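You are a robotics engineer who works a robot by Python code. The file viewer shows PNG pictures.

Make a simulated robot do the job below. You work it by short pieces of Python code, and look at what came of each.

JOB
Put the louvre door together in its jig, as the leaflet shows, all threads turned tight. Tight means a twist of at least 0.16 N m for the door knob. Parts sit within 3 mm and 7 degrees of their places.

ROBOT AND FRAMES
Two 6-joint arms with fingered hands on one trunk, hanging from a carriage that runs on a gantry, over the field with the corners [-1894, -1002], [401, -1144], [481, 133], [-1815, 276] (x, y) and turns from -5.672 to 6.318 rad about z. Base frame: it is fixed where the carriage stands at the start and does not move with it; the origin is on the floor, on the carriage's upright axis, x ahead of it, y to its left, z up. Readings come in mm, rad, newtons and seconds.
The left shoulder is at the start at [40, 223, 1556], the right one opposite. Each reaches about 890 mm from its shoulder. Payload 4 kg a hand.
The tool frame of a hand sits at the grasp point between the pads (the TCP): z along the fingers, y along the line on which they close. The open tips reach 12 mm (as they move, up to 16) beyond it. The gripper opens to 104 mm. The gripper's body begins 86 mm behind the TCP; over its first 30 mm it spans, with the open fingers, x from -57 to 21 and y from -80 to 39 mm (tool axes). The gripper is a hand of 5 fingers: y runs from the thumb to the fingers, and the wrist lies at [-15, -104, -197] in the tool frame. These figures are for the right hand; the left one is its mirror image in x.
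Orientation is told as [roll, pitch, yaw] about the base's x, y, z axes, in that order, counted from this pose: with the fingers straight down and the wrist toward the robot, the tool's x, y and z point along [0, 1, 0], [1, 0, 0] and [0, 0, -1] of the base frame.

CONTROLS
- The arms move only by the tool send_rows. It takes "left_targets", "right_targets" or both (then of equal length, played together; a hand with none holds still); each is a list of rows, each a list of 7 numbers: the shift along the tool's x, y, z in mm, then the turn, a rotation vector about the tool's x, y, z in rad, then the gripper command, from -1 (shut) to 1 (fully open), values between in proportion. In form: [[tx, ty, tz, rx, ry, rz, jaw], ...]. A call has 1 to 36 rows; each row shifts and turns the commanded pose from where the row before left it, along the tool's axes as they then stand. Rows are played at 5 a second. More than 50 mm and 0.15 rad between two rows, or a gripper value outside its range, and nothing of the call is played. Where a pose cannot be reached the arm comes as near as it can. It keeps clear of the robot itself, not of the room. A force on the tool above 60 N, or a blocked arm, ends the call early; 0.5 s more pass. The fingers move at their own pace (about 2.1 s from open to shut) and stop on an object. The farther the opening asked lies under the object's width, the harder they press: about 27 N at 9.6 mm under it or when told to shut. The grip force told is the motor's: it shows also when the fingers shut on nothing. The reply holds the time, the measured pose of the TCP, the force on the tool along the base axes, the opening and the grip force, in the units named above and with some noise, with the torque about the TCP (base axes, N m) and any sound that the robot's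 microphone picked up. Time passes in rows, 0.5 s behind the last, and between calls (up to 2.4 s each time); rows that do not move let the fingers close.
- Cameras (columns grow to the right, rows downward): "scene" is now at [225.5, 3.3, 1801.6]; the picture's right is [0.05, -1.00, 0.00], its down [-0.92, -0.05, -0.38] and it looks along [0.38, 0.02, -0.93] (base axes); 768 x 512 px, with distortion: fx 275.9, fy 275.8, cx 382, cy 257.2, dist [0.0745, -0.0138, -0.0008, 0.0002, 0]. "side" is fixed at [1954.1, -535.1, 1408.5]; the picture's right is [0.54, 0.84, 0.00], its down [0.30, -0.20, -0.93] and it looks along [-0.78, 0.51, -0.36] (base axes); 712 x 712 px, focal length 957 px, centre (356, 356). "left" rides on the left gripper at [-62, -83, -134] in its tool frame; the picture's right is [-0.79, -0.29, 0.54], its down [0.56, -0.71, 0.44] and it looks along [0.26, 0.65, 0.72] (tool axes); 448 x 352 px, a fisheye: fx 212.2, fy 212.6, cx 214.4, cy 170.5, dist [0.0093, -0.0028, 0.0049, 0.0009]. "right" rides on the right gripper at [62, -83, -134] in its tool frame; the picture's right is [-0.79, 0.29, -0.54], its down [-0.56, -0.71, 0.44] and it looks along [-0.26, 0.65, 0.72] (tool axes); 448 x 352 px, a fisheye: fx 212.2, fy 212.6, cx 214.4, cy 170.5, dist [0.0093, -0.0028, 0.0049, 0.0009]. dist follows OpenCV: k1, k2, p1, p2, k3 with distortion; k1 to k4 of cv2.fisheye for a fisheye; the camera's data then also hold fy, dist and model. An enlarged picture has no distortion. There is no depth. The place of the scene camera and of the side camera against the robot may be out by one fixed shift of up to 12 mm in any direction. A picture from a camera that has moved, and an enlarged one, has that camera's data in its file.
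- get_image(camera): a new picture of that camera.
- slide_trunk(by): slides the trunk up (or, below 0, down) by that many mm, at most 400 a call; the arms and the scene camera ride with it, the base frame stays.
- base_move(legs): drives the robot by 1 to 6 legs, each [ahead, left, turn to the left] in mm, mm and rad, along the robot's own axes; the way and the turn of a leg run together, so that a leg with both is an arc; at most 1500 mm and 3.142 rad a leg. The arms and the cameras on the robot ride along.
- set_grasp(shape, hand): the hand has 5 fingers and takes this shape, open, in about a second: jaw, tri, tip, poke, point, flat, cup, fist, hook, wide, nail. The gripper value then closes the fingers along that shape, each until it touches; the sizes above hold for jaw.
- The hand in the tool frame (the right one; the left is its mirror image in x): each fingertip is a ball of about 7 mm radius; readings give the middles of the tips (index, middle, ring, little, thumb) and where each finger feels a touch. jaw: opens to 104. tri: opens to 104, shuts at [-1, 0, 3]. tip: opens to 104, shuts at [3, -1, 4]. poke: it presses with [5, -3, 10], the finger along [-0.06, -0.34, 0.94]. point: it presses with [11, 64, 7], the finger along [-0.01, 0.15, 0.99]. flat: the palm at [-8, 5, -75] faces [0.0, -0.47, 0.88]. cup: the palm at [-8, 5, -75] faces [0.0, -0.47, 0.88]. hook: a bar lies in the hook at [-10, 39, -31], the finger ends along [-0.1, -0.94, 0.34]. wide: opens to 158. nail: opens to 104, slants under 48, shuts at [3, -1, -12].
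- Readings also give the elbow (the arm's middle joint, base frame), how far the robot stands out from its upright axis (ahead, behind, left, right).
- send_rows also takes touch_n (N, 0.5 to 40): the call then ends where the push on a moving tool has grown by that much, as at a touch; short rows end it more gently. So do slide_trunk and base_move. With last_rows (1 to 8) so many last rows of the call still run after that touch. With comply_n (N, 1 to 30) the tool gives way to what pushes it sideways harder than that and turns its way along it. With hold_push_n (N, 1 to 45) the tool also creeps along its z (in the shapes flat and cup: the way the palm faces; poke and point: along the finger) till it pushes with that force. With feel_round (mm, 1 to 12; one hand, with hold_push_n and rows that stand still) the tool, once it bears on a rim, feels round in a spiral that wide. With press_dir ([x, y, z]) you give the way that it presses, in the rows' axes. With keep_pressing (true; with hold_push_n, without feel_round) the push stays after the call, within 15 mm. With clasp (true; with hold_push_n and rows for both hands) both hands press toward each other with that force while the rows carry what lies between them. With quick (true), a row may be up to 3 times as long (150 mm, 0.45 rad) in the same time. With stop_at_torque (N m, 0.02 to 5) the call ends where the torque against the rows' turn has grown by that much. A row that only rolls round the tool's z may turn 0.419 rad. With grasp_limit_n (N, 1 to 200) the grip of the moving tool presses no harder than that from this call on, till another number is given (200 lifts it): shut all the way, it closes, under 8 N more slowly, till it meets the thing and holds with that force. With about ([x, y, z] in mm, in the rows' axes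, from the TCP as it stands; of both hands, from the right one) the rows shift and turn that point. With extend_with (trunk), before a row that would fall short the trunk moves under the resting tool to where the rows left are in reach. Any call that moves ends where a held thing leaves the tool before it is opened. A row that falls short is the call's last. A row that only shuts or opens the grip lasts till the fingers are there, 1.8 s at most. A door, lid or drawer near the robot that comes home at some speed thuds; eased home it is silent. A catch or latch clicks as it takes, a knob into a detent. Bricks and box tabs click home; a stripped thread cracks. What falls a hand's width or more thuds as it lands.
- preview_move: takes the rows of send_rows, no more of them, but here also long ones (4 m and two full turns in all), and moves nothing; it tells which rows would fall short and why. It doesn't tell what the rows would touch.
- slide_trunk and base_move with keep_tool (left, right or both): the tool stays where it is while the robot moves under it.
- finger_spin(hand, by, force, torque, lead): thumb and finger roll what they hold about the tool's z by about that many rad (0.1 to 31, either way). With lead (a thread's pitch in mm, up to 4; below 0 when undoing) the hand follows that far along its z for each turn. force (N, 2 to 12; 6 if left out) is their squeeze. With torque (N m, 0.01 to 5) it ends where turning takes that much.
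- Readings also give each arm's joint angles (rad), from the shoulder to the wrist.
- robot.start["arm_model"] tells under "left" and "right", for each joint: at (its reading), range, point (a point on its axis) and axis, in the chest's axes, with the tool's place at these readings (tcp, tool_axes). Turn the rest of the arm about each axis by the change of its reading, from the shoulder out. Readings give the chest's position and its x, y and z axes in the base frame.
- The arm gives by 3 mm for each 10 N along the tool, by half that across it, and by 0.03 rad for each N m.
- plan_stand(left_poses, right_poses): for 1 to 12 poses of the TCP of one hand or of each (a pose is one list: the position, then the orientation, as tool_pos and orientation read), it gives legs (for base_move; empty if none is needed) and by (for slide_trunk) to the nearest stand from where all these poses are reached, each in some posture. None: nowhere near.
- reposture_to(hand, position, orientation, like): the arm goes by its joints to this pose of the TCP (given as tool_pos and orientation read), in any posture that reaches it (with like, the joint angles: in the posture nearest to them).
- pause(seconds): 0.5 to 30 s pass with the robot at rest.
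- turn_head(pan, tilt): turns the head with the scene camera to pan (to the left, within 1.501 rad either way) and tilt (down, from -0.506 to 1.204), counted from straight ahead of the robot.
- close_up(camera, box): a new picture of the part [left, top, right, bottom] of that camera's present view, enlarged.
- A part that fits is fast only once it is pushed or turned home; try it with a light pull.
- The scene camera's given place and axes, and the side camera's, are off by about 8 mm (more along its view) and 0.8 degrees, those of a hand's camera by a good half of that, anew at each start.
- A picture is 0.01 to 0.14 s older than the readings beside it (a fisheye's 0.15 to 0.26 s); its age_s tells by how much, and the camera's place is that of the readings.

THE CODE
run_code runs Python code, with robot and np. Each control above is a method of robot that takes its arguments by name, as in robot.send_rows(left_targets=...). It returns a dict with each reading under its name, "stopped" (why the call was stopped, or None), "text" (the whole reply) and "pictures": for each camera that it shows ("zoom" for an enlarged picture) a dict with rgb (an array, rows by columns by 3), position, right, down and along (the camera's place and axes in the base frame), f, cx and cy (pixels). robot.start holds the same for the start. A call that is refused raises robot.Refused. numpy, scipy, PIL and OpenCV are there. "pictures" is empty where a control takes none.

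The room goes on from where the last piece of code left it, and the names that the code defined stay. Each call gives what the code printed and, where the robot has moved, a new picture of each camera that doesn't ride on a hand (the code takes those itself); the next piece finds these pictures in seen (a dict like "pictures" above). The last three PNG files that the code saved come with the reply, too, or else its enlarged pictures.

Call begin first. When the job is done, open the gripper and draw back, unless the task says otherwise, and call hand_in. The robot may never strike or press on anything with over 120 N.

Request:
begin()

```text
The code runs in /workdir/runs/start0.
time: 0.0
left_tool_pos: [504.9, 296.2, 1129.7]
left_orientation: [-0.001, 0.0, 0.0]
left_wrist_force: [0.2, 0.6, -0.4]
left_ft_torque: [-0.02, 0.02, 0.01]
left_width: 104.1
left_grasp_force: 0.0
left_shape: jaw
left_fingertips: [[-10.9, 58.1, 3.3], [10.8, 59.0, 4.3], [31.1, 58.6, -0.3], [54.7, 54.9, -18.3], [-0.1, -58.8, 1.1]]
left_joint angles: [0.11, 0.094, 0.0, 1.913, 0.082, -1.375, 0.033]
left_elbow: [107.9, 253.0, 1221.2]
right_tool_pos: [602.6, -157.2, 981.3]
right_orientation: [0.0, 0.001, 0.0]
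right_wrist_force: [-0.3, -0.7, 0.2]
right_ft_torque: [0.0, 0.02, 0.03]
right_width: 103.5
right_grasp_force: 0.0
right_shape: jaw
right_fingertips: [[11.4, 57.8, 3.3], [-10.4, 58.8, 4.0], [-31.0, 59.4, -0.1], [-54.0, 55.1, -17.8], [1.2, -59.5, 2.6]]
right_joint angles: [0.382, -0.209, 0.0, 1.002, -0.298, -0.756, 0.164]
right_elbow: [192.7, -149.9, 1255.7]
trunk travel left (down, up): [-729.0, 71.0]
robot x, y, heading: [-2.0, 0.5, 0.003]
stands out: [678.0, 94.0, 358.0, 289.0]
chest position: [1.0, -0.9, 1554.9]
chest axes: [[1.0, 0.0, 0.0], [0.0, 1.0, 0.0], [0.0, 0.0, 1.0]]
head pan, tilt: [0.049, 1.183]
at 0 s; pictures: scene, side
```

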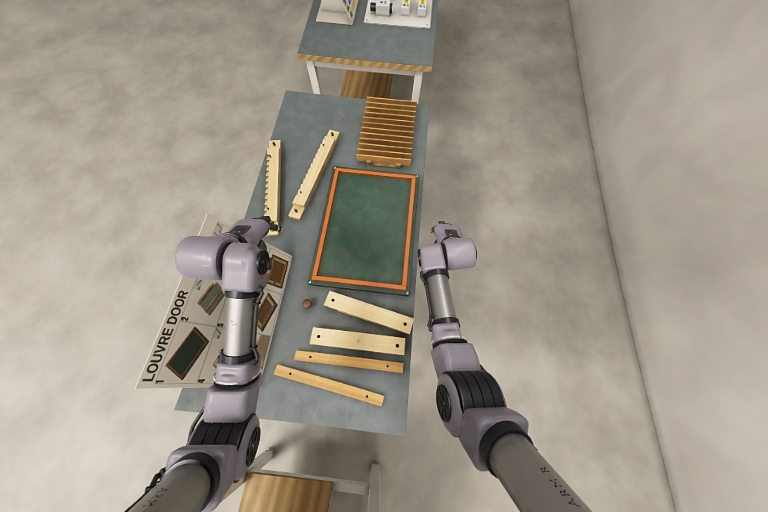

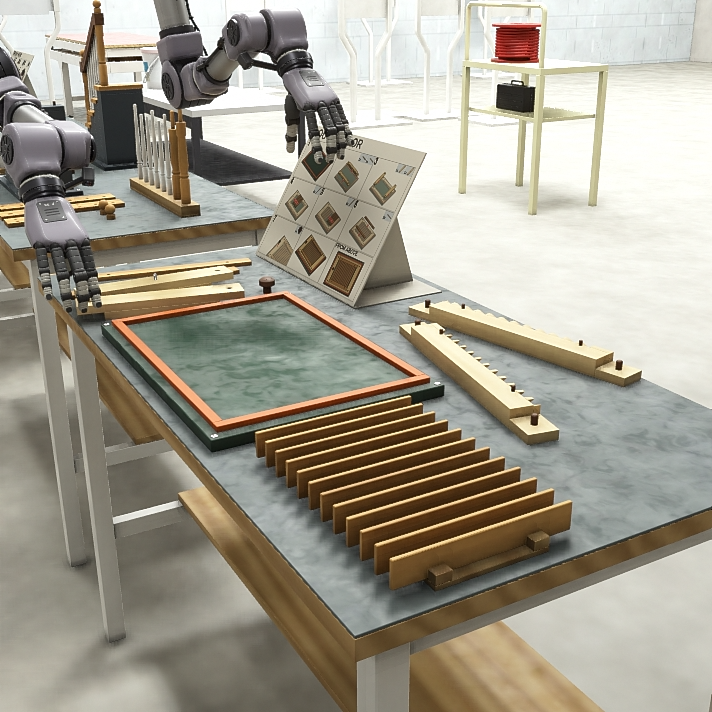

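```python
import time
from PIL import Image
print(robot.start.keys())
print(robot.start['arm_model'])
def save(p,name):
    Image.fromarray(p['rgb'] if isinstance(p,dict) else p).save(name)
r=robot.close_up(camera='side',box=[250,125,430,305]); save(r['pictures']['zoom'],'a.png')
print({k:v for k,v in r['pictures']['zoom'].items() if k!='rgb'}, r['pictures']['zoom']['rgb'].shape)
r=robot.close_up(camera='scene',box=[250,80,450,300]); save(r['pictures']['zoom'],'b.png')
r=robot.close_up(camera='scene',box=[260,270,430,420]); save(r['pictures']['zoom'],'c.png')
print(r['text'])
```

```text
dict_keys(['stopped', 'text', 'time', 'left_tool_pos', 'left_orientation', 'left_wrist_force', 'left_ft_torque', 'left_width', 'left_grasp_force', 'left_shape', 'left_fingertips', 'left_joint angles', 'left_elbow', 'right_tool_pos', 'right_orientation', 'right_wrist_force', 'right_ft_torque', 'right_width', 'right_grasp_force', 'right_shape', 'right_fingertips', 'right_joint angles', 'right_elbow', 'trunk travel left (down, up)', 'robot x, y, heading', 'stands out', 'chest position', 'chest axes', 'head pan, tilt', 'pictures', 'arm_model'])
{'left': {'at': [0.10943, 0.09425, 0.0, 1.91323, 0.08255, -1.37549, 0.03246], 'range': [[-1.15192, 2.96706], [-0.40143, 2.56563], [0.0, 0.0], [0.03491, 2.51327], [-2.86234, 2.86234], [-2.00713, 2.00713], [-3.00197, 3.00197]], 'point': [[40.0, 152.4, 0.0], [40.0, 223.0, 0.0], [51.2, 232.7, -102.1], [107.5, 255.4, -337.2], [209.6, 254.9, -321.3], [400.2, 310.8, -228.7], [433.3, 310.8, -272.7]], 'axis': [[0.0, -1.0, 0.0], [0.994, 0.0, 0.1091], [0.0, 0.0, 0.0], [0.0103, -0.9956, -0.0935], [-0.8998, 0.0316, -0.4351], [-0.0257, -0.9995, -0.0194], [-0.6018, 0.0, 0.7986]], 'slides': [False, False, False, False, False, False, False], 'tcp': [504.7, 295.8, -426.0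], 'tool_axes': [[-0.0002, 1.0, -0.0002], [1.0, 0.0002, 0.0], [0.0, -0.0002, -1.0]]}, 'right': {'at': [0.3817, -0.21014, 0.0, 1.00269, -0.29793, -0.75538, 0.16441], 'range': [[-1.15192, 2.96706], [-0.40143, 2.56563], [0.0, 0.0], [0.03491, 2.51327], [-2.86234, 2.86234], [-2.00713, 2.00713], [-3.00197, 3.00197]], 'point': [[40.0, -152.3, 0.0], [40.0, -223.0, 0.0], [77.6, -201.5, -93.7], [193.5, -151.2, -301.0], [284.4, -134.8, -347.5], [498.0, -172.9, -378.0], [531.1, -172.9, -421.9]], 'axis': [[0.0, -1.0, 0.0], [-0.928, 0.0, -0.3726], [0.0, 0.0, 0.0], [0.0777, -0.978, -0.1936], [0.9783, 0.1122, -0.1743], [0.1307, -0.9865, 0.0984], [0.6018, 0.0001, -0.7986]], 'slides': [False, False, False, False, False, False, False], 'tcp': [602.4, -157.9, -575.2], 'tool_axes': [[0.0, 1.0, 0.0001], [1.0, 0.0, 0.0], [0.0, 0.0001, -1.0]]}}
{'position': array([1954.1, -535.1, 1408.5]), 'right': array([0.5437, 0.8393, 0.    ]), 'down': array([ 0.3039, -0.1969, -0.9321]), 'along': array([-0.7823,  0.5068, -0.3621]), 'f': 3787.2, 'cx': 419.3, 'cy': 913.7, 'age_s': 0.068} (712, 712, 3)
3.49 times; it has an f, cx and cy of its own
at 0 s; pictures: a.png, b.png, c.png
```

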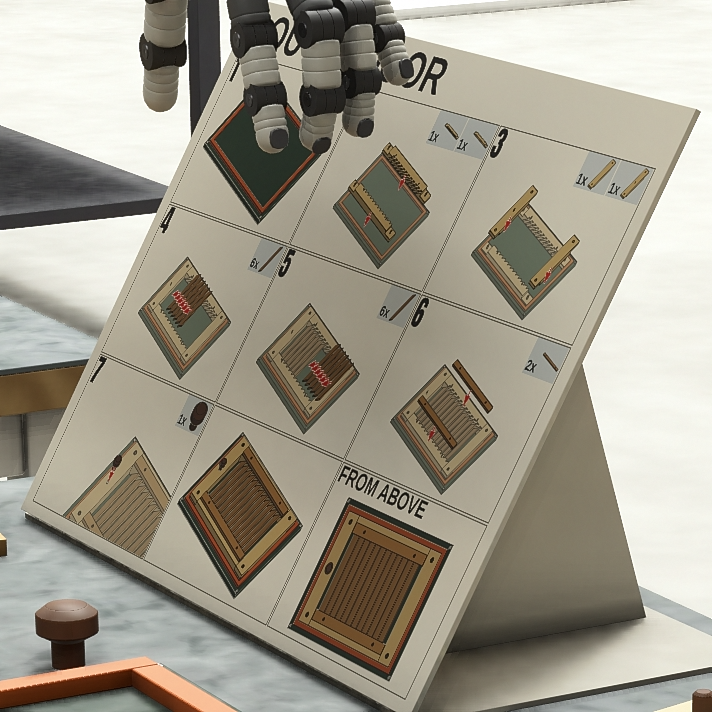

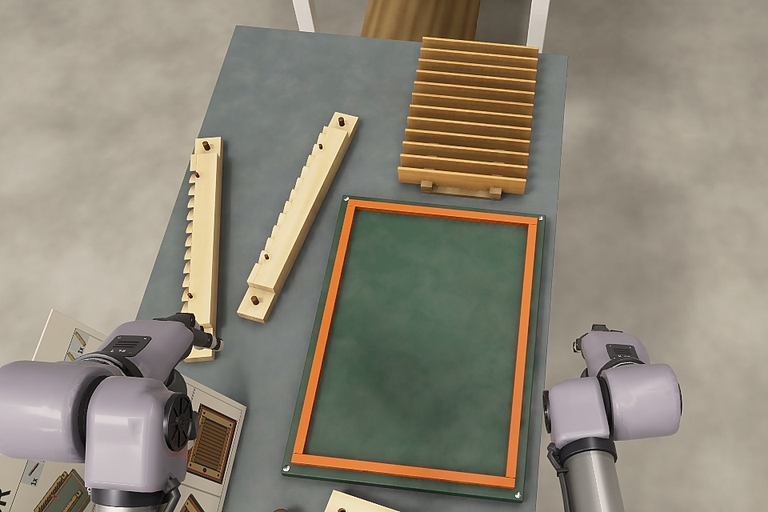

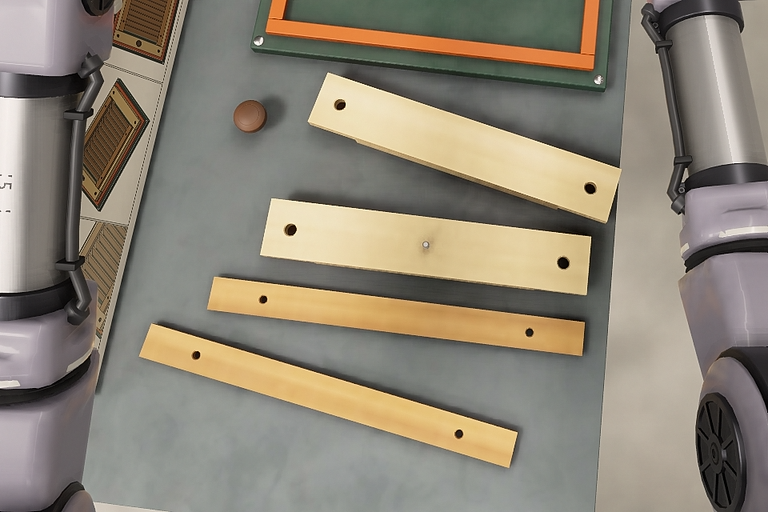

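```python
def zoom(cam,box,name=None):
    r=robot.close_up(camera=cam,box=[int(b) for b in box]); p=r['pictures']['zoom']
    if name: save(p,name)
    return p
zoom('side',[325,150,375,200],'a.png')
zoom('side',[362,158,422,218],'b.png')
zoom('side',[275,175,365,245],'c.png')
```

```text
at 0 s; pictures: a.png, b.png, c.png
```

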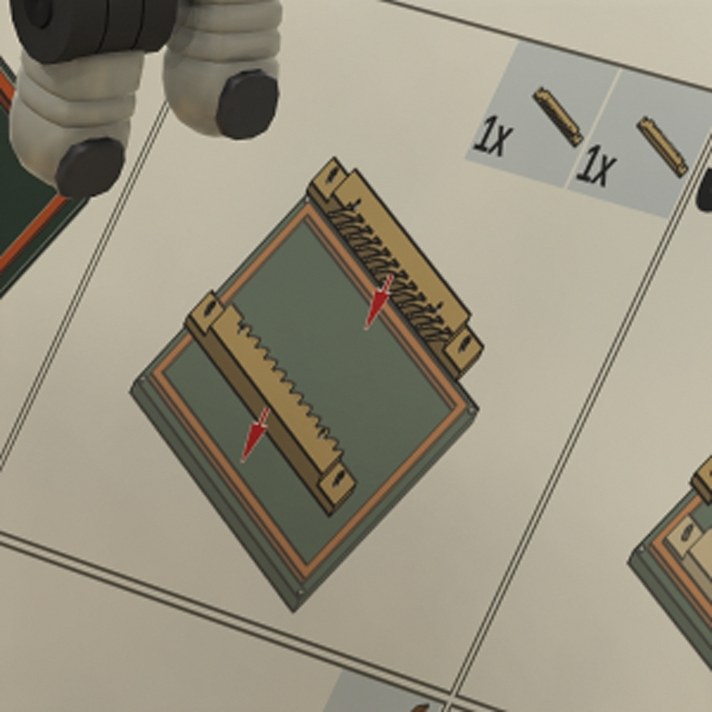

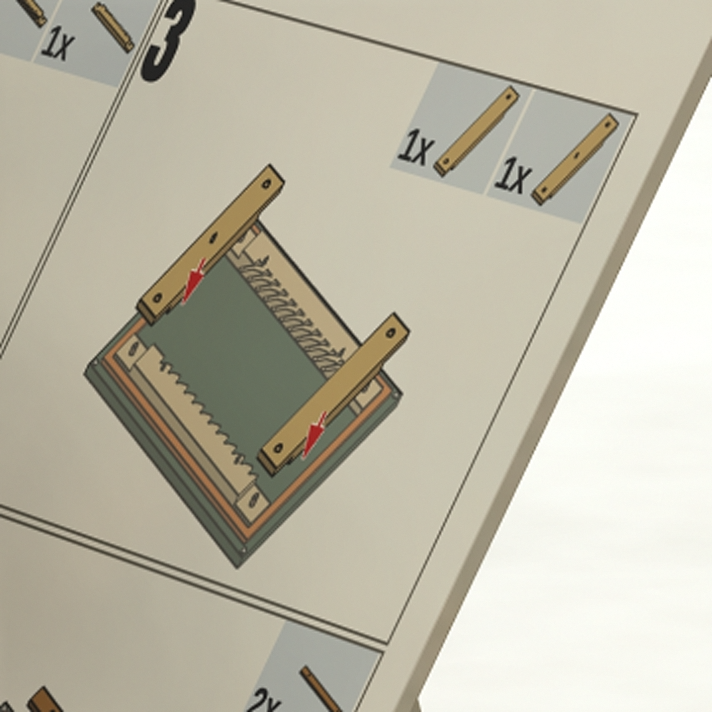

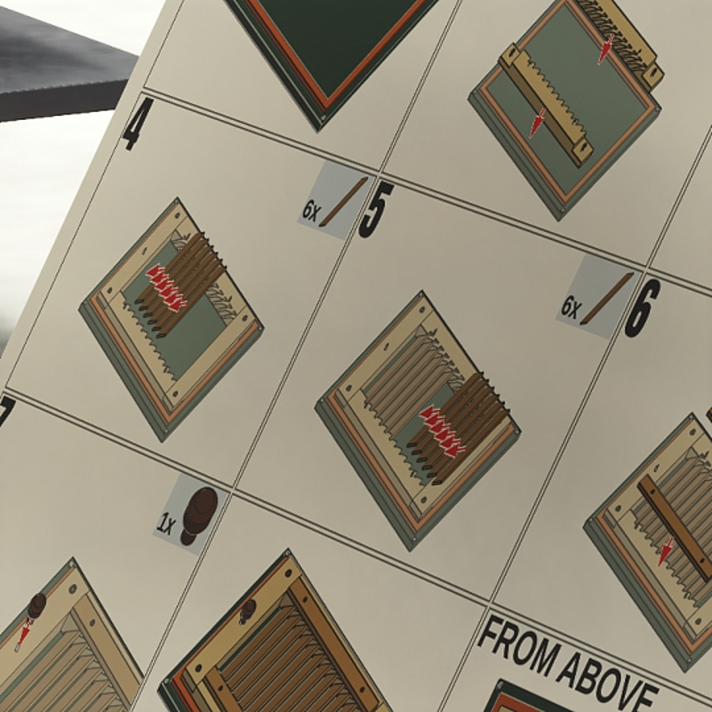

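```python
r=robot.get_image(camera='left'); pl=r['pictures']['left']; save(pl,'a.png')
print({k:v for k,v in pl.items() if k!='rgb'})
r=robot.get_image(camera='right'); pr=r['pictures']['right']; save(pr,'b.png')
print({k:v for k,v in pr.items() if k!='rgb'})
zoom('side',[255,225,375,305],'c.png')
print({k:v for k,v in robot.start['pictures']['scene'].items() if k!='rgb'})
print(r)
```

```text
{'position': array([ 420.9,  235.2, 1262.8]), 'right': array([-0.2882, -0.789 , -0.5426]), 'down': array([-0.7062,  0.5578, -0.4359]), 'along': array([ 0.6466,  0.2577, -0.7179]), 'f': 212.2, 'cx': 214.4, 'cy': 170.5, 'fy': 212.6, 'dist': array([ 0.0093, -0.0028,  0.0049,  0.0009]), 'model': 'fisheye', 'age_s': 0.217}
{'position': array([ 520.1,  -96.3, 1113.9]), 'right': array([ 0.2898, -0.7883,  0.5427]), 'down': array([-0.7056, -0.5591, -0.4354]), 'along': array([ 0.6466, -0.2568, -0.7183]), 'f': 212.2, 'cx': 214.4, 'cy': 170.5, 'fy': 212.6, 'dist': array([ 0.0093, -0.0028,  0.0049,  0.0009]), 'model': 'fisheye', 'age_s': 0.173}
{'position': array([ 225.5,    3.3, 1801.6]), 'right': array([ 0.0495, -0.9988,  0.    ]), 'down': array([-0.9247, -0.0458, -0.3779]), 'along': array([ 0.3774,  0.0187, -0.9259]), 'f': 275.9, 'cx': 382.0, 'cy': 257.2, 'fy': 275.8, 'dist': array([ 0.0745, -0.0138, -0.0008,  0.0002,  0.    ]), 'model': 'radial', 'age_s': 0.033}
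{'stopped': None, 'text': 'taken', 'taken': '', 'pictures': {'right': {'position': array([ 520.1,  -96.3, 1113.9]), 'right': array([ 0.2898, -0.7883,  0.5427]), 'down': array([-0.7056, -0.5591, -0.4354]), 'along': array([ 0.6466, -0.2568, -0.7183]), 'f': 212.2, 'cx': 214.4, 'cy': 170.5, 'fy': 212.6, 'dist': array([ 0.0093, -0.0028,  0.0049,  0.0009]), 'model': 'fisheye', 'age_s': 0.173, 'rgb': array([[[1, 1, 0],
        [0, 1, 0],
        [0, 0, 0],
        ...,
        [0, 0, 0],
        [1, 1, 0],
        [2, 2, 1]],

       [[1, 1, 1],
        [0, 0, 0],
        [1, 0, 0],
        ...,
        [0, 0, 0],
        [1, 0, 0],
        [1, 1, 0]],

       [[0, 0, 1],
        [0, 0, 0],
        [0, 0, 0],
        ...,
        [0, 0, 0],
        [1, 1, 0],
        [1, 1, 0]],

       ...,

       [[0, 0, 0],
        [0, 0, 0],
        [0, 0, 0],
        ...,
        [1, 1, 0],
        [0, 0, 0],
        [0, 0, 0]],

       [[1, 1, 0],
        [0, 0, 0],
        [1, 0, 0],
        ...,
        [1, 2, 1],
        [0, 0, 0],
        [0, 0, 0]],

       [[0, 0, 0],
        [0, 0, 0],
        [2, 1, 1],
        ...,
        [0, 0, 0],
        [0, 1, 0],
        [0, 0, 1]]], shape=(352, 448, 3), dtype=uint8)}}}
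at 0 s; pictures: a.png, b.png, c.png
```

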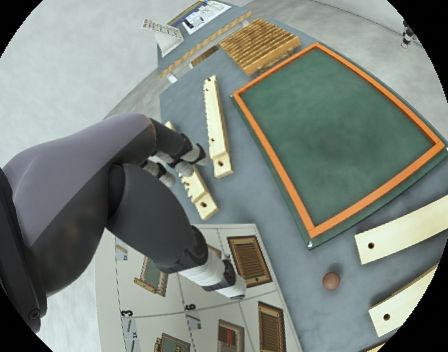

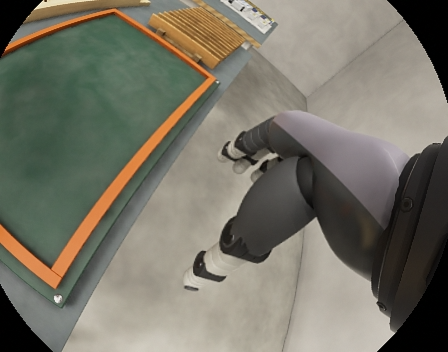

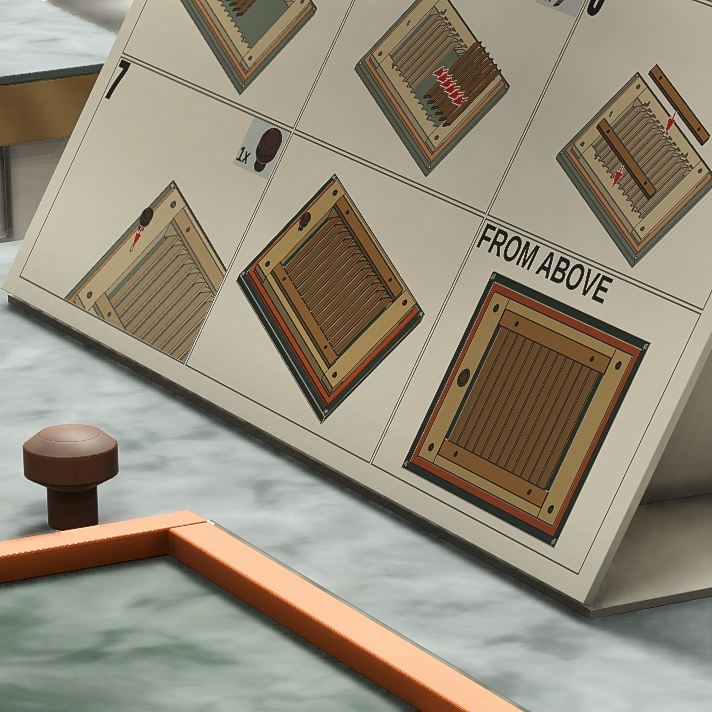

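```python
lib = r'''
import numpy as np, cv2, time, pickle
from PIL import Image, ImageDraw
from scipy.spatial.transform import Rotation as Rot
from scipy.optimize import least_squares
np.set_printoptions(precision=3, suppress=True, linewidth=160)
R0=np.array([[0,1,0],[1,0,0],[0,0,-1.]]).T
def rpy2R(o): return Rot.from_euler('xyz',o).as_matrix()@R0
def R2rpy(R): return Rot.from_matrix(R@R0.T).as_euler('xyz')
def Rz(a): return Rot.from_rotvec([0,0,a]).as_matrix()
def Ry(a): return Rot.from_rotvec([0,a,0]).as_matrix()
def Rx(a): return Rot.from_rotvec([a,0,0]).as_matrix()
def RV(v): return Rot.from_rotvec(v).as_matrix()
def rv(R): return Rot.from_matrix(R).as_rotvec()
def unit(v): v=np.array(v,float); return v/np.linalg.norm(v)
def save(p,name):
    Image.fromarray(p['rgb'] if isinstance(p,dict) else p).save(name)
def camR(p): return np.array([p['right'],p['down'],p['along']]).T
def proj(p,X):
    X=np.array(X,float); s=X.shape
    c=(X.reshape(-1,3)-p['position'])@camR(p)
    f=p['f']; fy=p.get('fy',f); m=p.get('model',None)
    if m=='fisheye':
        r=np.hypot(c[:,0],c[:,1])+1e-12; th=np.arctan2(r,c[:,2]); k=p['dist']
        td=th*(1+k[0]*th**2+k[1]*th**4+k[2]*th**6+k[3]*th**8)
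        x=c[:,0]/r*td; y=c[:,1]/r*td
    else:
        x=c[:,0]/c[:,2]; y=c[:,1]/c[:,2]
        if m=='radial':
            k1,k2,p1,p2,k3=p['dist']; r2=x*x+y*y; d=1+k1*r2+k2*r2**2+k3*r2**3
            x,y=x*d+2*p1*x*y+p2*(r2+2*x*x), y*d+p1*(r2+2*y*y)+2*p2*x*y
    return np.stack([f*x+p['cx'],fy*y+p['cy']],-1).reshape(s[:-1]+(2,))
def ray(p,uv):
    f=p['f']; fy=p.get('fy',f); m=p.get('model',None)
    x=(uv[0]-p['cx'])/f; y=(uv[1]-p['cy'])/fy
    if m=='fisheye':
        td=np.hypot(x,y)+1e-12; th=td; k=p['dist']
        for i in range(20): th=td/(1+k[0]*th**2+k[1]*th**4+k[2]*th**6+k[3]*th**8)
        c=np.array([x/td*np.sin(th),y/td*np.sin(th),np.cos(th)])
    else:
        if m=='radial':
            k1,k2,p1,p2,k3=p['dist']; x0,y0=x,y
            for i in range(30):
                r2=x*x+y*y; d=1+k1*r2+k2*r2**2+k3*r2**3
                x,y=(x0-2*p1*x*y-p2*(r2+2*x*x))/d,(y0-p1*(r2+2*y*y)-2*p2*x*y)/d
        c=unit([x,y,1])
    return unit(camR(p)@c)
def onz(p,uv,z):
    d=ray(p,uv); return p['position']+d*(z-p['position'][2])/d[2]
def tri(obs):
    A=np.zeros((3,3)); b=np.zeros(3)
    for p,uv in obs:
        d=ray(p,uv); M=np.eye(3)-np.outer(d,d); A+=M; b+=M@p['position']
    X=np.linalg.solve(A,b)
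    e=[np.linalg.norm(np.cross(ray(p,uv),X-p['position'])) for p,uv in obs]
    return X,np.array(e)
def zoom(cam,box,name=None):
    r=robot.close_up(camera=cam,box=[int(round(b)) for b in box]); p=r['pictures']['zoom']
    if name: save(p,name)
    return p
def shot(cam,name=None):
    p=robot.get_image(camera=cam)['pictures'][cam]
    if name: save(p,name)
    return p
'''
open('lib.py','w').write(lib); exec(lib)
sc0=robot.start['pictures']['scene']; sd0=robot.start['pictures']['side']
zs=zoom('scene',[250,80,450,300]); 
for nm,a,b in [('screw far right',(541,218),(213.5,436)),('far left',(347,198),(437,384.5)),('near right',(518,495),(106,323.5)),('stile peg',(341,119),(534.5,415)),('stile2 peg',(205,144),(619,362))]:
    print(nm,tri([(zs,a),(sd0,b)]))
zoom('side',[240,385,590,610],'a.png')
zoom('side',[390,285,650,455],'b.png')
zoom('side',[60,240,300,340],'c.png')
```

```text
screw far right (array([ 959.804, -101.906,  886.354]), array([0.441, 0.441]))
far left (array([982.414, 231.231, 888.235]), array([2.006, 2.006]))
near right (array([472.627, -69.558, 884.768]), array([0.96, 0.96]))
stile peg (array([1149.078,  259.106,  899.323]), array([2.417, 2.417]))
stile2 peg (array([1077.295,  491.887,  899.159]), array([3.973, 3.973]))
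at 0 s; pictures: a.png, b.png, c.png
```

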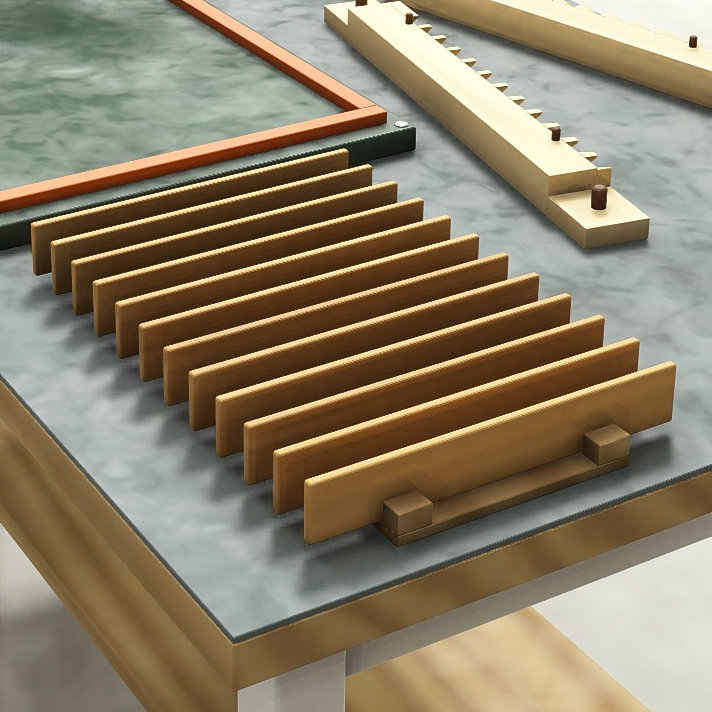

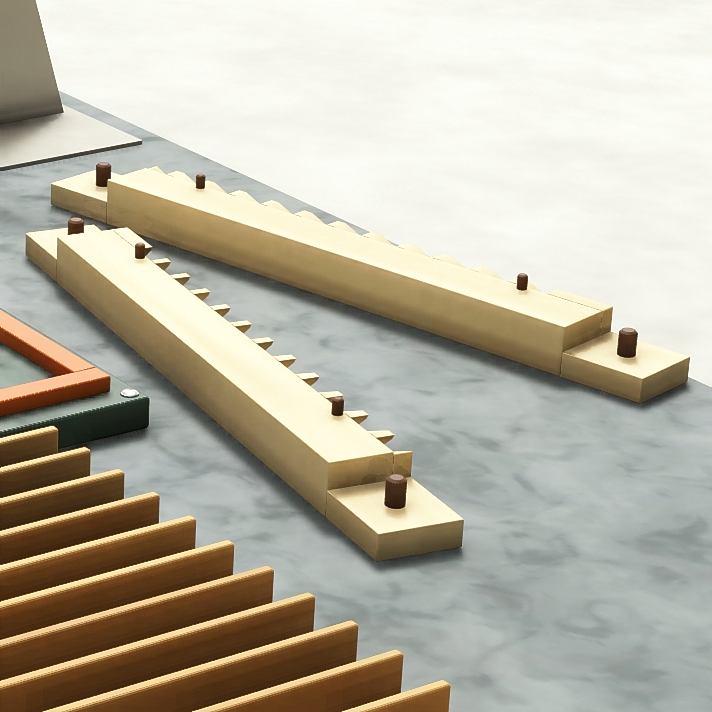

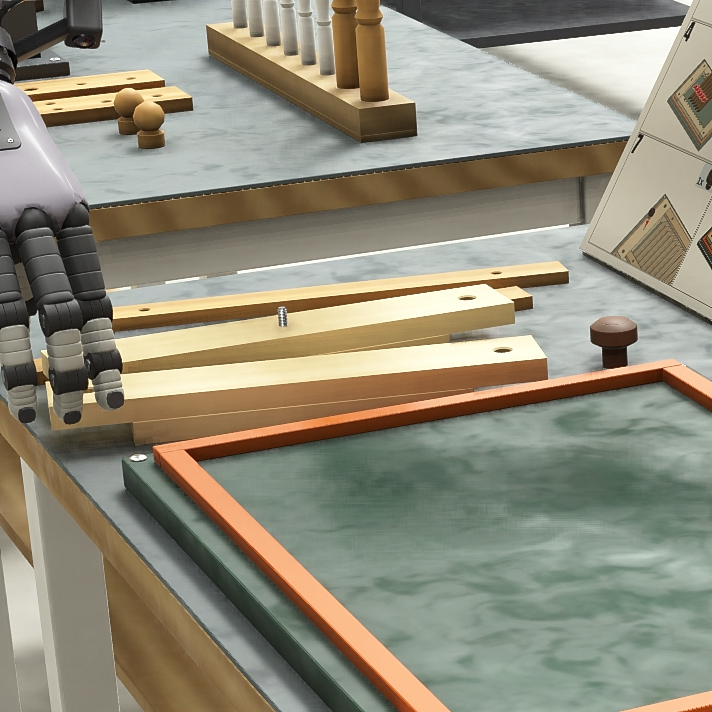

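```python
lib2 = r'''
AM=robot.start['arm_model']
def fk(hand,q,pts=False):
    m=AM[hand]; R=np.eye(3); t=np.zeros(3); P=[]; A=[]
    for i in range(7):
        a=np.array(m['axis'][i]); p=np.array(m['point'][i])
        P.append(R@p+t); A.append(R@a)
        if i==2: continue
        Ri=RV(unit(a)*(q[i]-m['at'][i])); t=t+R@(p-Ri@p); R=R@Ri
    X=R@np.array(m['tcp'])+t; RR=R@np.array(m['tool_axes']).T
    return (X,RR,np.array(P),np.array(A)) if pts else (X,RR)
IDX=[0,1,3,4,5,6]
def ik(hand,X,R,q0,it=60):
    # X,R in chest frame
    q=np.array(q0,float); rg=np.array(AM[hand]['range'])
    for k in range(it):
        x,r,P,A=fk(hand,q,True)
        e=np.r_[X-x,300*rv(R@r.T)]
        if np.linalg.norm(e)<0.05: break
        J=np.array([np.r_[np.cross(A[i],x-P[i]),300*A[i]] for i in IDX]).T
        dq=np.linalg.solve(J.T@J+100*np.eye(6),J.T@e)
        dq*=min(1,0.4/np.abs(dq).max())
        q[IDX]+=dq; q=np.clip(q,rg[:,0],rg[:,1])
    marg=np.minimum(q-rg[:,0],rg[:,1]-q)[IDX].min()
    return q,np.linalg.norm(e),marg
def tochest(stand,X,R):
    # stand=(x,y,heading,chest z)
    Rc=Rz(stand[2]); return Rc.T@(np.array(X)-[stand[0],stand[1],stand[3]]),Rc.T@R
S={}
def upd(r):
    for k,v in r.items():
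        if k not in('pictures',): S[k]=v
    return r
def pose(h): return np.array(S[h+'_tool_pos'],float), rpy2R(S[h+'_orientation'])
def stand(): 
    a=S['robot x, y, heading']; c=S['chest position']; return np.array([c[0],c[1],a[2],c[2]])
def st(h=None):
    for hh in ([h] if h else ['left','right']):
        print(hh,'pos',S[hh+'_tool_pos'],'ori',S[hh+'_orientation'],'F',S[hh+'_wrist_force'],'T',S[hh+'_ft_torque'],'w',S[hh+'_width'],'g',S[hh+'_grasp_force'],'q',np.round(S[hh+'_joint angles'],2))
    if S.get('stopped'): print('STOPPED',S['stopped'])
JAW={'left':1.0,'right':1.0}
def mkrows(X0,R0_,wps,jaw,step=40,astep=0.12):
    rows=[]; X=np.array(X0,float); R=R0_.copy()
    for X1,R1 in wps:
        X1=np.array(X1,float); d=X1-X; w=rv(R.T@R1)
        n=int(max(1,np.ceil(np.linalg.norm(d)/step-1e-6),np.ceil(np.linalg.norm(w)/astep-1e-6)))
        for i in range(n):
            rows.append(list(R.T@d/n)+list(w/n)+[jaw]); R=R@RV(w/n)
        X=X1
    return [[float(v) for v in r] for r in rows]
KNOWN=('time:','left_','right_','trunk travel','robot x, y','stands out','chest ','head pan')
def extra(r):
    L=[l for l in r['text'].split('\n') if l.strip() and (not l.startswith(KNOWN) or 'touch' in l or 'mean' in l)]
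    return ' | '.join(L)
VERB=True
def send(h,rows,**kw):
    r=None
    for i in range(0,len(rows),36):
        r=upd(robot.send_rows(**{h+'_targets':rows[i:i+36]},**kw))
        JAW[h]=rows[min(i+35,len(rows)-1)][6]
        e=extra(r)
        if e and VERB: print('  >',e)
        if r['stopped']: break
    return r
def path(h,wps,jaw=None,step=40,astep=0.12,**kw):
    X,R=pose(h)
    return send(h,mkrows(X,R,wps,JAW[h] if jaw is None else jaw,step,astep),**kw)
def move(h,X=None,R=None,jaw=None,step=40,astep=0.12,**kw):
    X0,R0_=pose(h)
    return path(h,[(X0 if X is None else X,R0_ if R is None else R)],jaw,step,astep,**kw)
def rel(h,d,jaw=None,step=40,**kw):
    X0,R0_=pose(h); return path(h,[(X0+np.array(d,float),R0_)],jaw,step,**kw)
def wait(s=0.5):
    return upd(robot.pause(seconds=s))
def grip(h,jaw,n=1,**kw):
    return send(h,[[0,0,0,0,0,0,float(jaw)]]*n,**kw)
def w2j(w,full=104.): return float(np.clip(2*w/full-1,-1,1))
'''
open('lib2.py','w').write(lib2); exec(lib2)
L=[]
for i in range(8):
    r=wait(0.5); L.append(np.r_[r['left_tool_pos'],r['left_orientation'],r['chest position'],r['robot x, y, heading'],r['left_wrist_force']])
L=np.array(L); print(L.mean(0)); print(L.std(0)); print(r['text']); print(r.keys())
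print(fk('left',S['left_joint angles']))
```

```text
[ 504.9    296.2   1129.712   -0.001    0.       0.       1.      -0.9   1554.9     -2.       0.5      0.003    0.038   -0.338    0.1  ]
[0.    0.    0.033 0.    0.    0.    0.    0.    0.    0.    0.    0.    0.538 0.415 0.648]
time: 4.1
left_tool_pos: [504.9, 296.2, 1129.7]
left_orientation: [-0.001, 0.0, 0.0]
left_wrist_force: [0.2, -0.1, 0.5]
left_mean force: [-0.04, 0.19, -0.14]
left_ft_torque: [0.03, 0.0, -0.02]
left_width: 104.1
left_grasp_force: 0.0
left_shape: jaw
left_fingertips: [[-10.9, 58.1, 3.3], [10.8, 59.0, 4.3], [31.1, 58.6, -0.3], [54.7, 54.9, -18.3], [-0.1, -58.8, 1.1]]
left_joint angles: [0.11, 0.094, 0.0, 1.913, 0.082, -1.375, 0.033]
left_elbow: [107.9, 253.0, 1221.2]
right_tool_pos: [602.6, -157.2, 981.3]
right_orientation: [0.0, 0.001, 0.0]
right_wrist_force: [0.5, 0.6, -0.3]
right_mean force: [-0.25, 0.24, 0.15]
right_ft_torque: [-0.02, -0.02, 0.01]
right_width: 103.5
right_grasp_force: 0.1
right_shape: jaw
right_fingertips: [[11.4, 57.8, 3.3], [-10.4, 58.8, 4.0], [-31.0, 59.4, -0.1], [-54.0, 55.1, -17.8], [1.2, -59.5, 2.6]]
right_joint angles: [0.382, -0.209, 0.0, 1.002, -0.298, -0.756, 0.164]
right_elbow: [194.6, -150.9, 1253.9]
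trunk travel left (down, up): [-729.0, 71.0]
robot x, y, heading: [-2.0, 0.5, 0.003]
stands out: [678.0, 94.0, 358.0, 289.0]
chest position: [1.0, -0.9, 1554.9]
chest axes: [[1.0, 0.0, 0.0], [0.0, 1.0, 0.0], [0.0, 0.0, 1.0]]
head pan, tilt: [0.049, 1.183]
dict_keys(['stopped', 'text', 'time', 'left_tool_pos', 'left_orientation', 'left_wrist_force', 'left_mean force', 'left_ft_torque', 'left_width', 'left_grasp_force', 'left_shape', 'left_fingertips', 'left_joint angles', 'left_elbow', 'right_tool_pos', 'right_orientation', 'right_wrist_force', 'right_mean force', 'right_ft_torque', 'right_width', 'right_grasp_force', 'right_shape', 'right_fingertips', 'right_joint angles', 'right_elbow', 'trunk travel left (down, up)', 'robot x, y, heading', 'stands out', 'chest position', 'chest axes', 'head pan, tilt', 'pictures'])
(array([ 505.019,  295.79 , -425.763]), array([[-0.001,  1.   ,  0.001],
       [ 1.   ,  0.001, -0.   ],
       [-0.   ,  0.001, -1.   ]]))
at 4 s; pictures: scene, side
```

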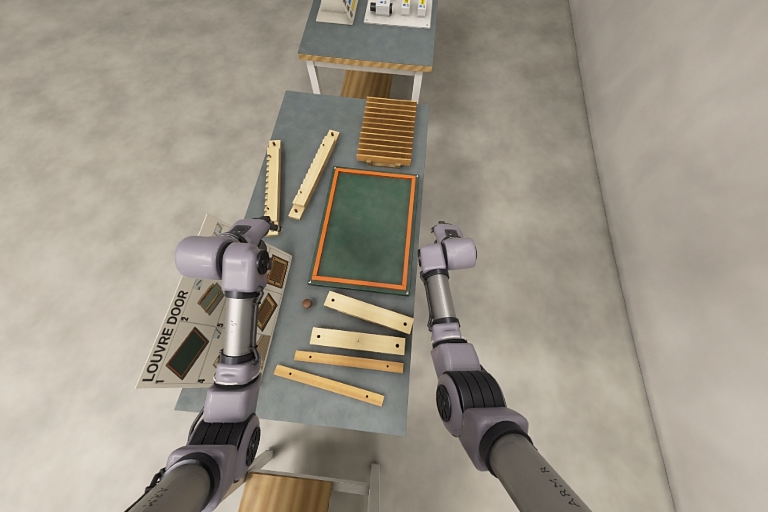

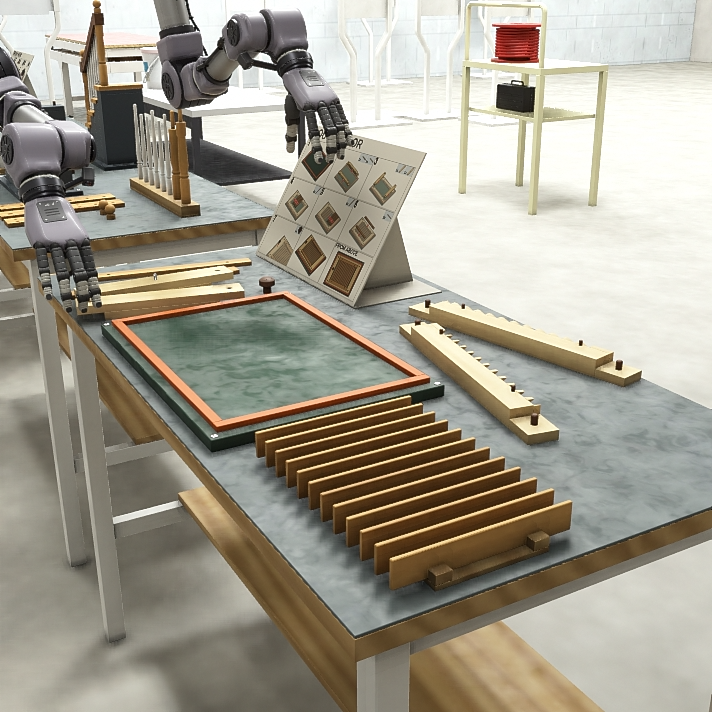

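```python
def chk(h,wps,sd=None,q=None,quiet=False,start=None):
    sd=stand() if sd is None else sd
    q=np.array(S[h+'_joint angles']) if q is None else np.array(q)
    if start is None: 
        X,R=fk(h,q); X=Rz(sd[2])@X+[sd[0],sd[1],sd[3]]; R=Rz(sd[2])@R
    else: X,R=start
    out=[]; ok=True
    for X1,R1 in wps:
        X1=np.array(X1,float); w=rv(R.T@R1); n=int(max(1,np.linalg.norm(X1-X)/30,np.linalg.norm(w)/0.1))
        em=0; mm=9; dqm=0
        for i in range(1,n+1):
            qn,e,m=ik(h,*tochest(sd,X+(X1-X)*i/n,R@RV(w*i/n)),q); dqm=max(dqm,np.abs(qn-q).max()); q=qn; em=max(em,e); mm=min(mm,m)
        X,R=X1,R1
        el=fk(h,q,True)[2][3]; el=Rz(sd[2])@el+[sd[0],sd[1],sd[3]]
        if not quiet: print('  q',np.round(q,2),'err %.1f marg %.2f dq %.2f'%(em,mm,dqm),'elbow',np.round(el))
        ok=ok and em<1; out.append((q.copy(),em,mm,dqm))
    return ok,out
chk('left',[([700,350,1200],rpy2R([0,0,0]))])
chk('right',[([600,-157,1150],rpy2R([0,0,0])),([450,80,1130],rpy2R([0,0,0.9]))])
```

```text
q [ 0.77  0.16  0.    1.12  0.17 -1.25 -0.07] err 0.0 marg 0.51 dq 0.16 elbow [ 298.  277. 1331.]
  q [ 0.4  -0.3   0.    1.54 -0.3  -1.29  0.01] err 0.0 marg 0.10 dq 0.15 elbow [ 196. -122. 1263.]
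  q [ 0.12 -0.4   0.    1.87 -0.5  -1.55 -1.09] err 355.1 marg 0.00 dq 0.14 elbow [ 109.  -89. 1244.]
at 4 s; pictures: none, as the robot has not moved
```

```python
print(tri([(sc0,(207,214)),(sd0,(426,153))]), tri([(sc0,(291,256)),(sd0,(354,306))]))
print(onz(sc0,(136,388),1160))
print(tri([(sc0,(307,302)),(sd0,(267,279))]))
move('right',[560,-230,1200],rpy2R([0,0,0]))
move('left',[560,250,1200],rpy2R([0,0,0]))
st()
```

```text
(array([ 597.767,  493.042, 1134.085]), array([3.321, 3.321])) (array([590.156, 347.297, 874.567]), array([2.89, 2.89]))
[ 178.372  496.178 1160.   ]
(array([422.28 , 260.338, 895.634]), array([0.932, 0.932]))
  > right hand out of reach, approached as far as the arm can: row 1 (row 1: the arm would meet the robot's body; short by 18.0 mm and 0.0 rad) | right joints allow a turn about the tool's z of: [0.0, -1.396]
  > left joints allow a turn about the tool's z of: [1.571, -0.349]
left pos [559.1, 249.3, 1199.5] ori [-0.001, 0.001, 0.0] F [0.0, -0.9, 0.3] T [-0.01, -0.02, -0.04] w 103.9 g 0.1 q [ 0.35 -0.07  0.    1.84 -0.07 -1.54 -0.02]
right pos [597.6, -163.4, 1000.4] ori [0.0, 0.001, 0.0] F [-1.2, 0.0, 0.4] T [0.02, 0.0, 0.02] w 103.7 g 0.1 q [ 0.35 -0.21  0.    1.12 -0.27 -0.84  0.12]
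at 6 s; pictures: scene, side
```

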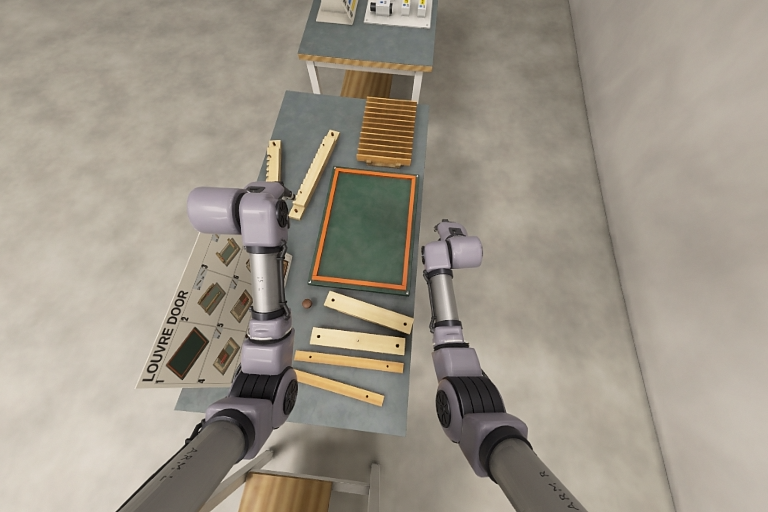

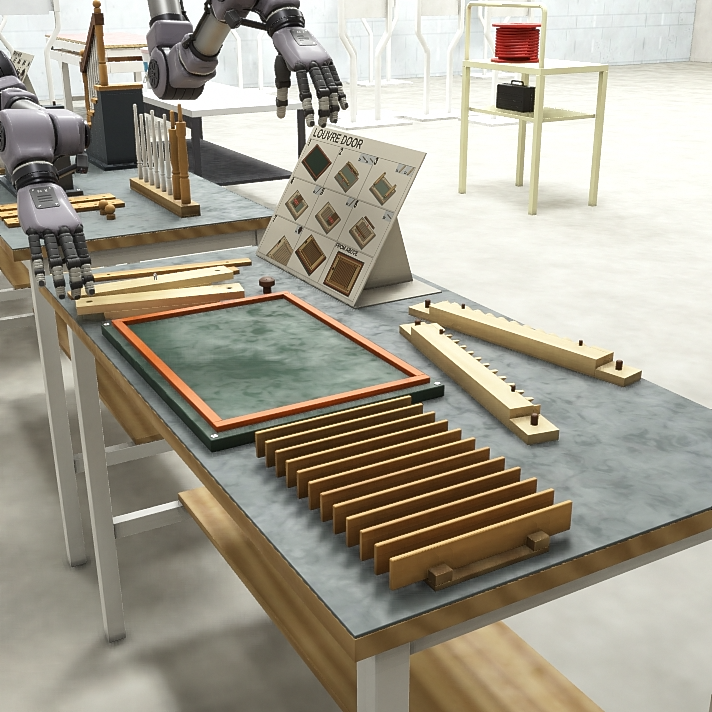

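```python
path('right',[([598,-260,1010],rpy2R([0,0,0])),([560,-270,1200],rpy2R([0,0,0]))])
move('left',[560,270,1200],rpy2R([0,0,0]))
st()
zoom('scene',[130,205,300,395],'a.png')
```

```text
> right joints allow a turn about the tool's z of: [1.745, -1.571]
  > left joints allow a turn about the tool's z of: [1.571, -1.745]
left pos [560.2, 271.0, 1201.1] ori [-0.001, 0.0, 0.0] F [0.5, 0.1, -0.2] T [-0.02, -0.02, -0.05] w 103.9 g 0.1 q [ 0.35  0.    0.    1.84  0.   -1.54  0.  ]
right pos [562.2, -271.1, 1199.6] ori [0.0, 0.001, 0.0] F [-0.4, 0.0, -0.1] T [0.02, 0.0, 0.05] w 103.7 g 0.0 q [ 0.36  0.    0.    1.83  0.   -1.54  0.  ]
at 8 s; pictures: scene, side, a.png
```

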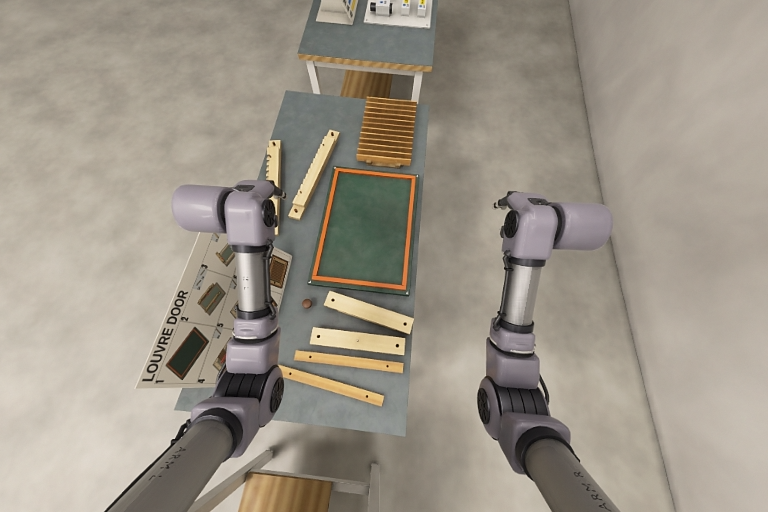

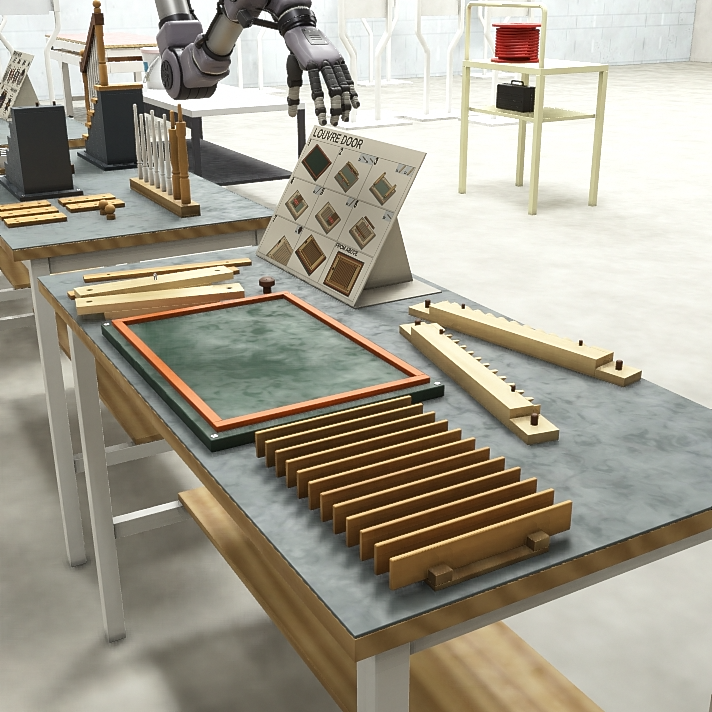

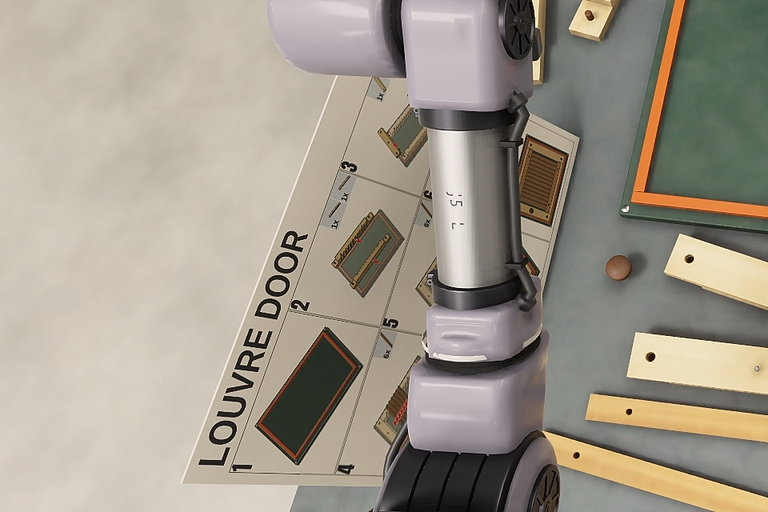

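```python
lib3=r'''
def drive(x,y,hd=None,turn_first=False,**kw):
    s=stand(); hd=s[2] if hd is None else hd
    legs=[]; dh=hd-s[2]; cur=s[2]
    def turns():
        n=int(np.ceil(abs(dh)/3.0)); return [[0,0,float(dh/n)]]*n if abs(dh)>0.004 else []
    if turn_first: legs+=turns(); cur=hd
    d=Rz(cur).T@[x-s[0],y-s[1],0]
    if np.hypot(d[0],d[1])>2: legs.append([float(d[0]),float(d[1]),0.0])
    if not turn_first: legs+=turns()
    if not legs: return
    r=upd(robot.base_move(legs=legs,**kw)); print('  drive >',extra(r),np.round(stand(),3),r['stopped'] or '')
    return r
def trunk(z,**kw):
    by=z-S['chest position'][2]
    if abs(by)<1: return
    r=upd(robot.slide_trunk(by=float(by),**kw)); print('  trunk >',extra(r),np.round(stand(),3),r['stopped'] or ''); return r
def head(pan,tilt):
    return upd(robot.turn_head(pan=float(pan),tilt=float(tilt)))
def zoomat(cam,X,half,name=None,p0=None):
    p0=shot(cam) if p0 is None else p0
    u,v=proj(p0,X); H,W=p0['rgb'].shape[:2]
    hw=half; hh=half*H/W
    u=np.clip(u,hw,W-hw); v=np.clip(v,hh,H-hh)
    return zoom(cam,[u-hw,v-hh,u+hw,v+hh],name)
'''
open('lib3.py','w').write(lib3); exec(lib3)
trunk(1620)
drive(390,-450,np.pi/2-0.066)
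head(0,0.8)
st()
p=zoomat('scene',[390,440,1000],75,'a.png')
```

```text
trunk >  [  -0.1      0.5      0.003 1620.5  ] 
  drive >  [ 394.8   -455.       1.515 1621.2  ] 
left pos [156.6, 118.2, 1264.7] ori [-0.001, 0.001, 1.517] F [-0.3, 0.4, 0.3] T [-0.02, 0.02, 0.02] w 103.9 g 0.0 q [ 0.35  0.    0.    1.84  0.   -1.54  0.  ]
right pos [696.4, 92.3, 1265.6] ori [-0.002, 0.001, 1.517] F [-0.1, -0.4, -0.4] T [-0.01, 0.01, 0.01] w 103.7 g 0.1 q [ 0.36  0.    0.    1.83  0.   -1.54  0.  ]
at 18 s; pictures: scene, side, a.png
```

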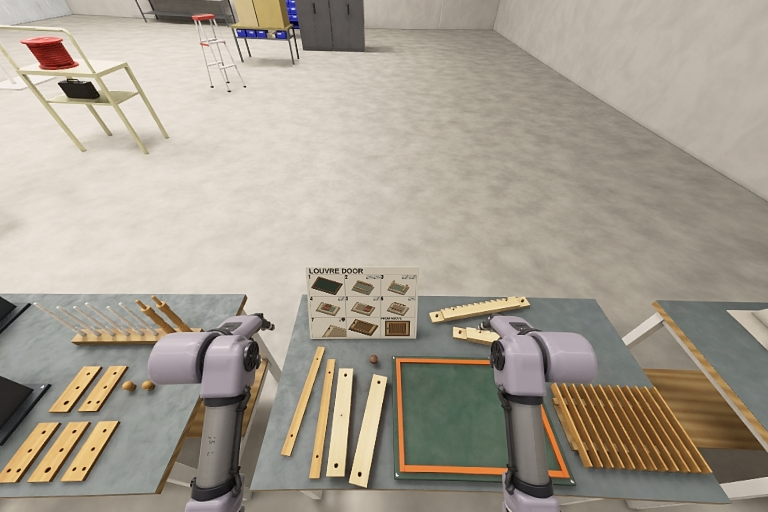

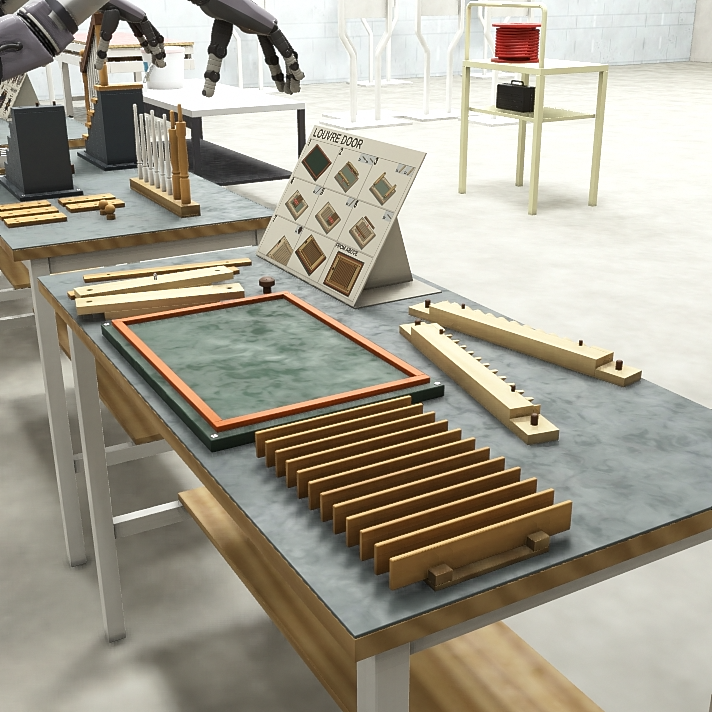

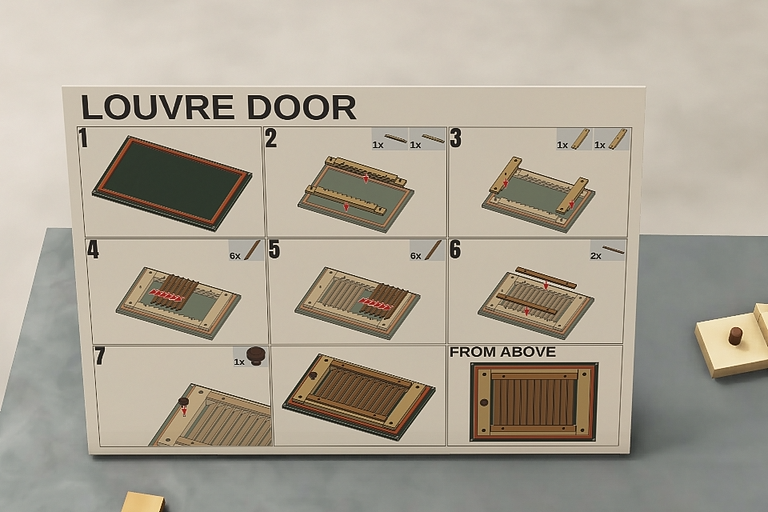

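```python
pz=zoom('side',[250,120,430,310])
# leaflet corners in side px
C=np.float32([[317.5,124],[425.5,152.5],[354,306],[256,254.5]])
Wd,Hd=2400,1800
H=cv2.getPerspectiveTransform(np.float32([[0,0],[Wd,0],[Wd,Hd],[0,Hd]]),C)
def panel(u0,v0,u1,v1):
    cs=cv2.perspectiveTransform(np.float32([[[u0,v0],[u1,v0],[u1,v1],[u0,v1]]]),H)[0]
    c=cs.mean(0); p=zoom('side',[c[0]-59,c[1]-59,c[0]+59,c[1]+59])
    K=np.array([[p['f']/957,0,p['cx']-356*p['f']/957],[0,p['f']/957,p['cy']-356*p['f']/957],[0,0,1]])
    s=1.3; M=K@H@np.array([[1/s,0,u0],[0,1/s,v0],[0,0,1]])
    return cv2.warpPerspective(p['rgb'],M,(int((u1-u0)*s),int((v1-v0)*s)),flags=cv2.INTER_CUBIC|cv2.WARP_INVERSE_MAP)
save(panel(820,160,1600,720),'a.png'); save(panel(40,660,820,1260),'b.png'); save(panel(40,1200,1600,1790)[:, :],'c.png')
```

```text
at 18 s; pictures: a.png, b.png
```

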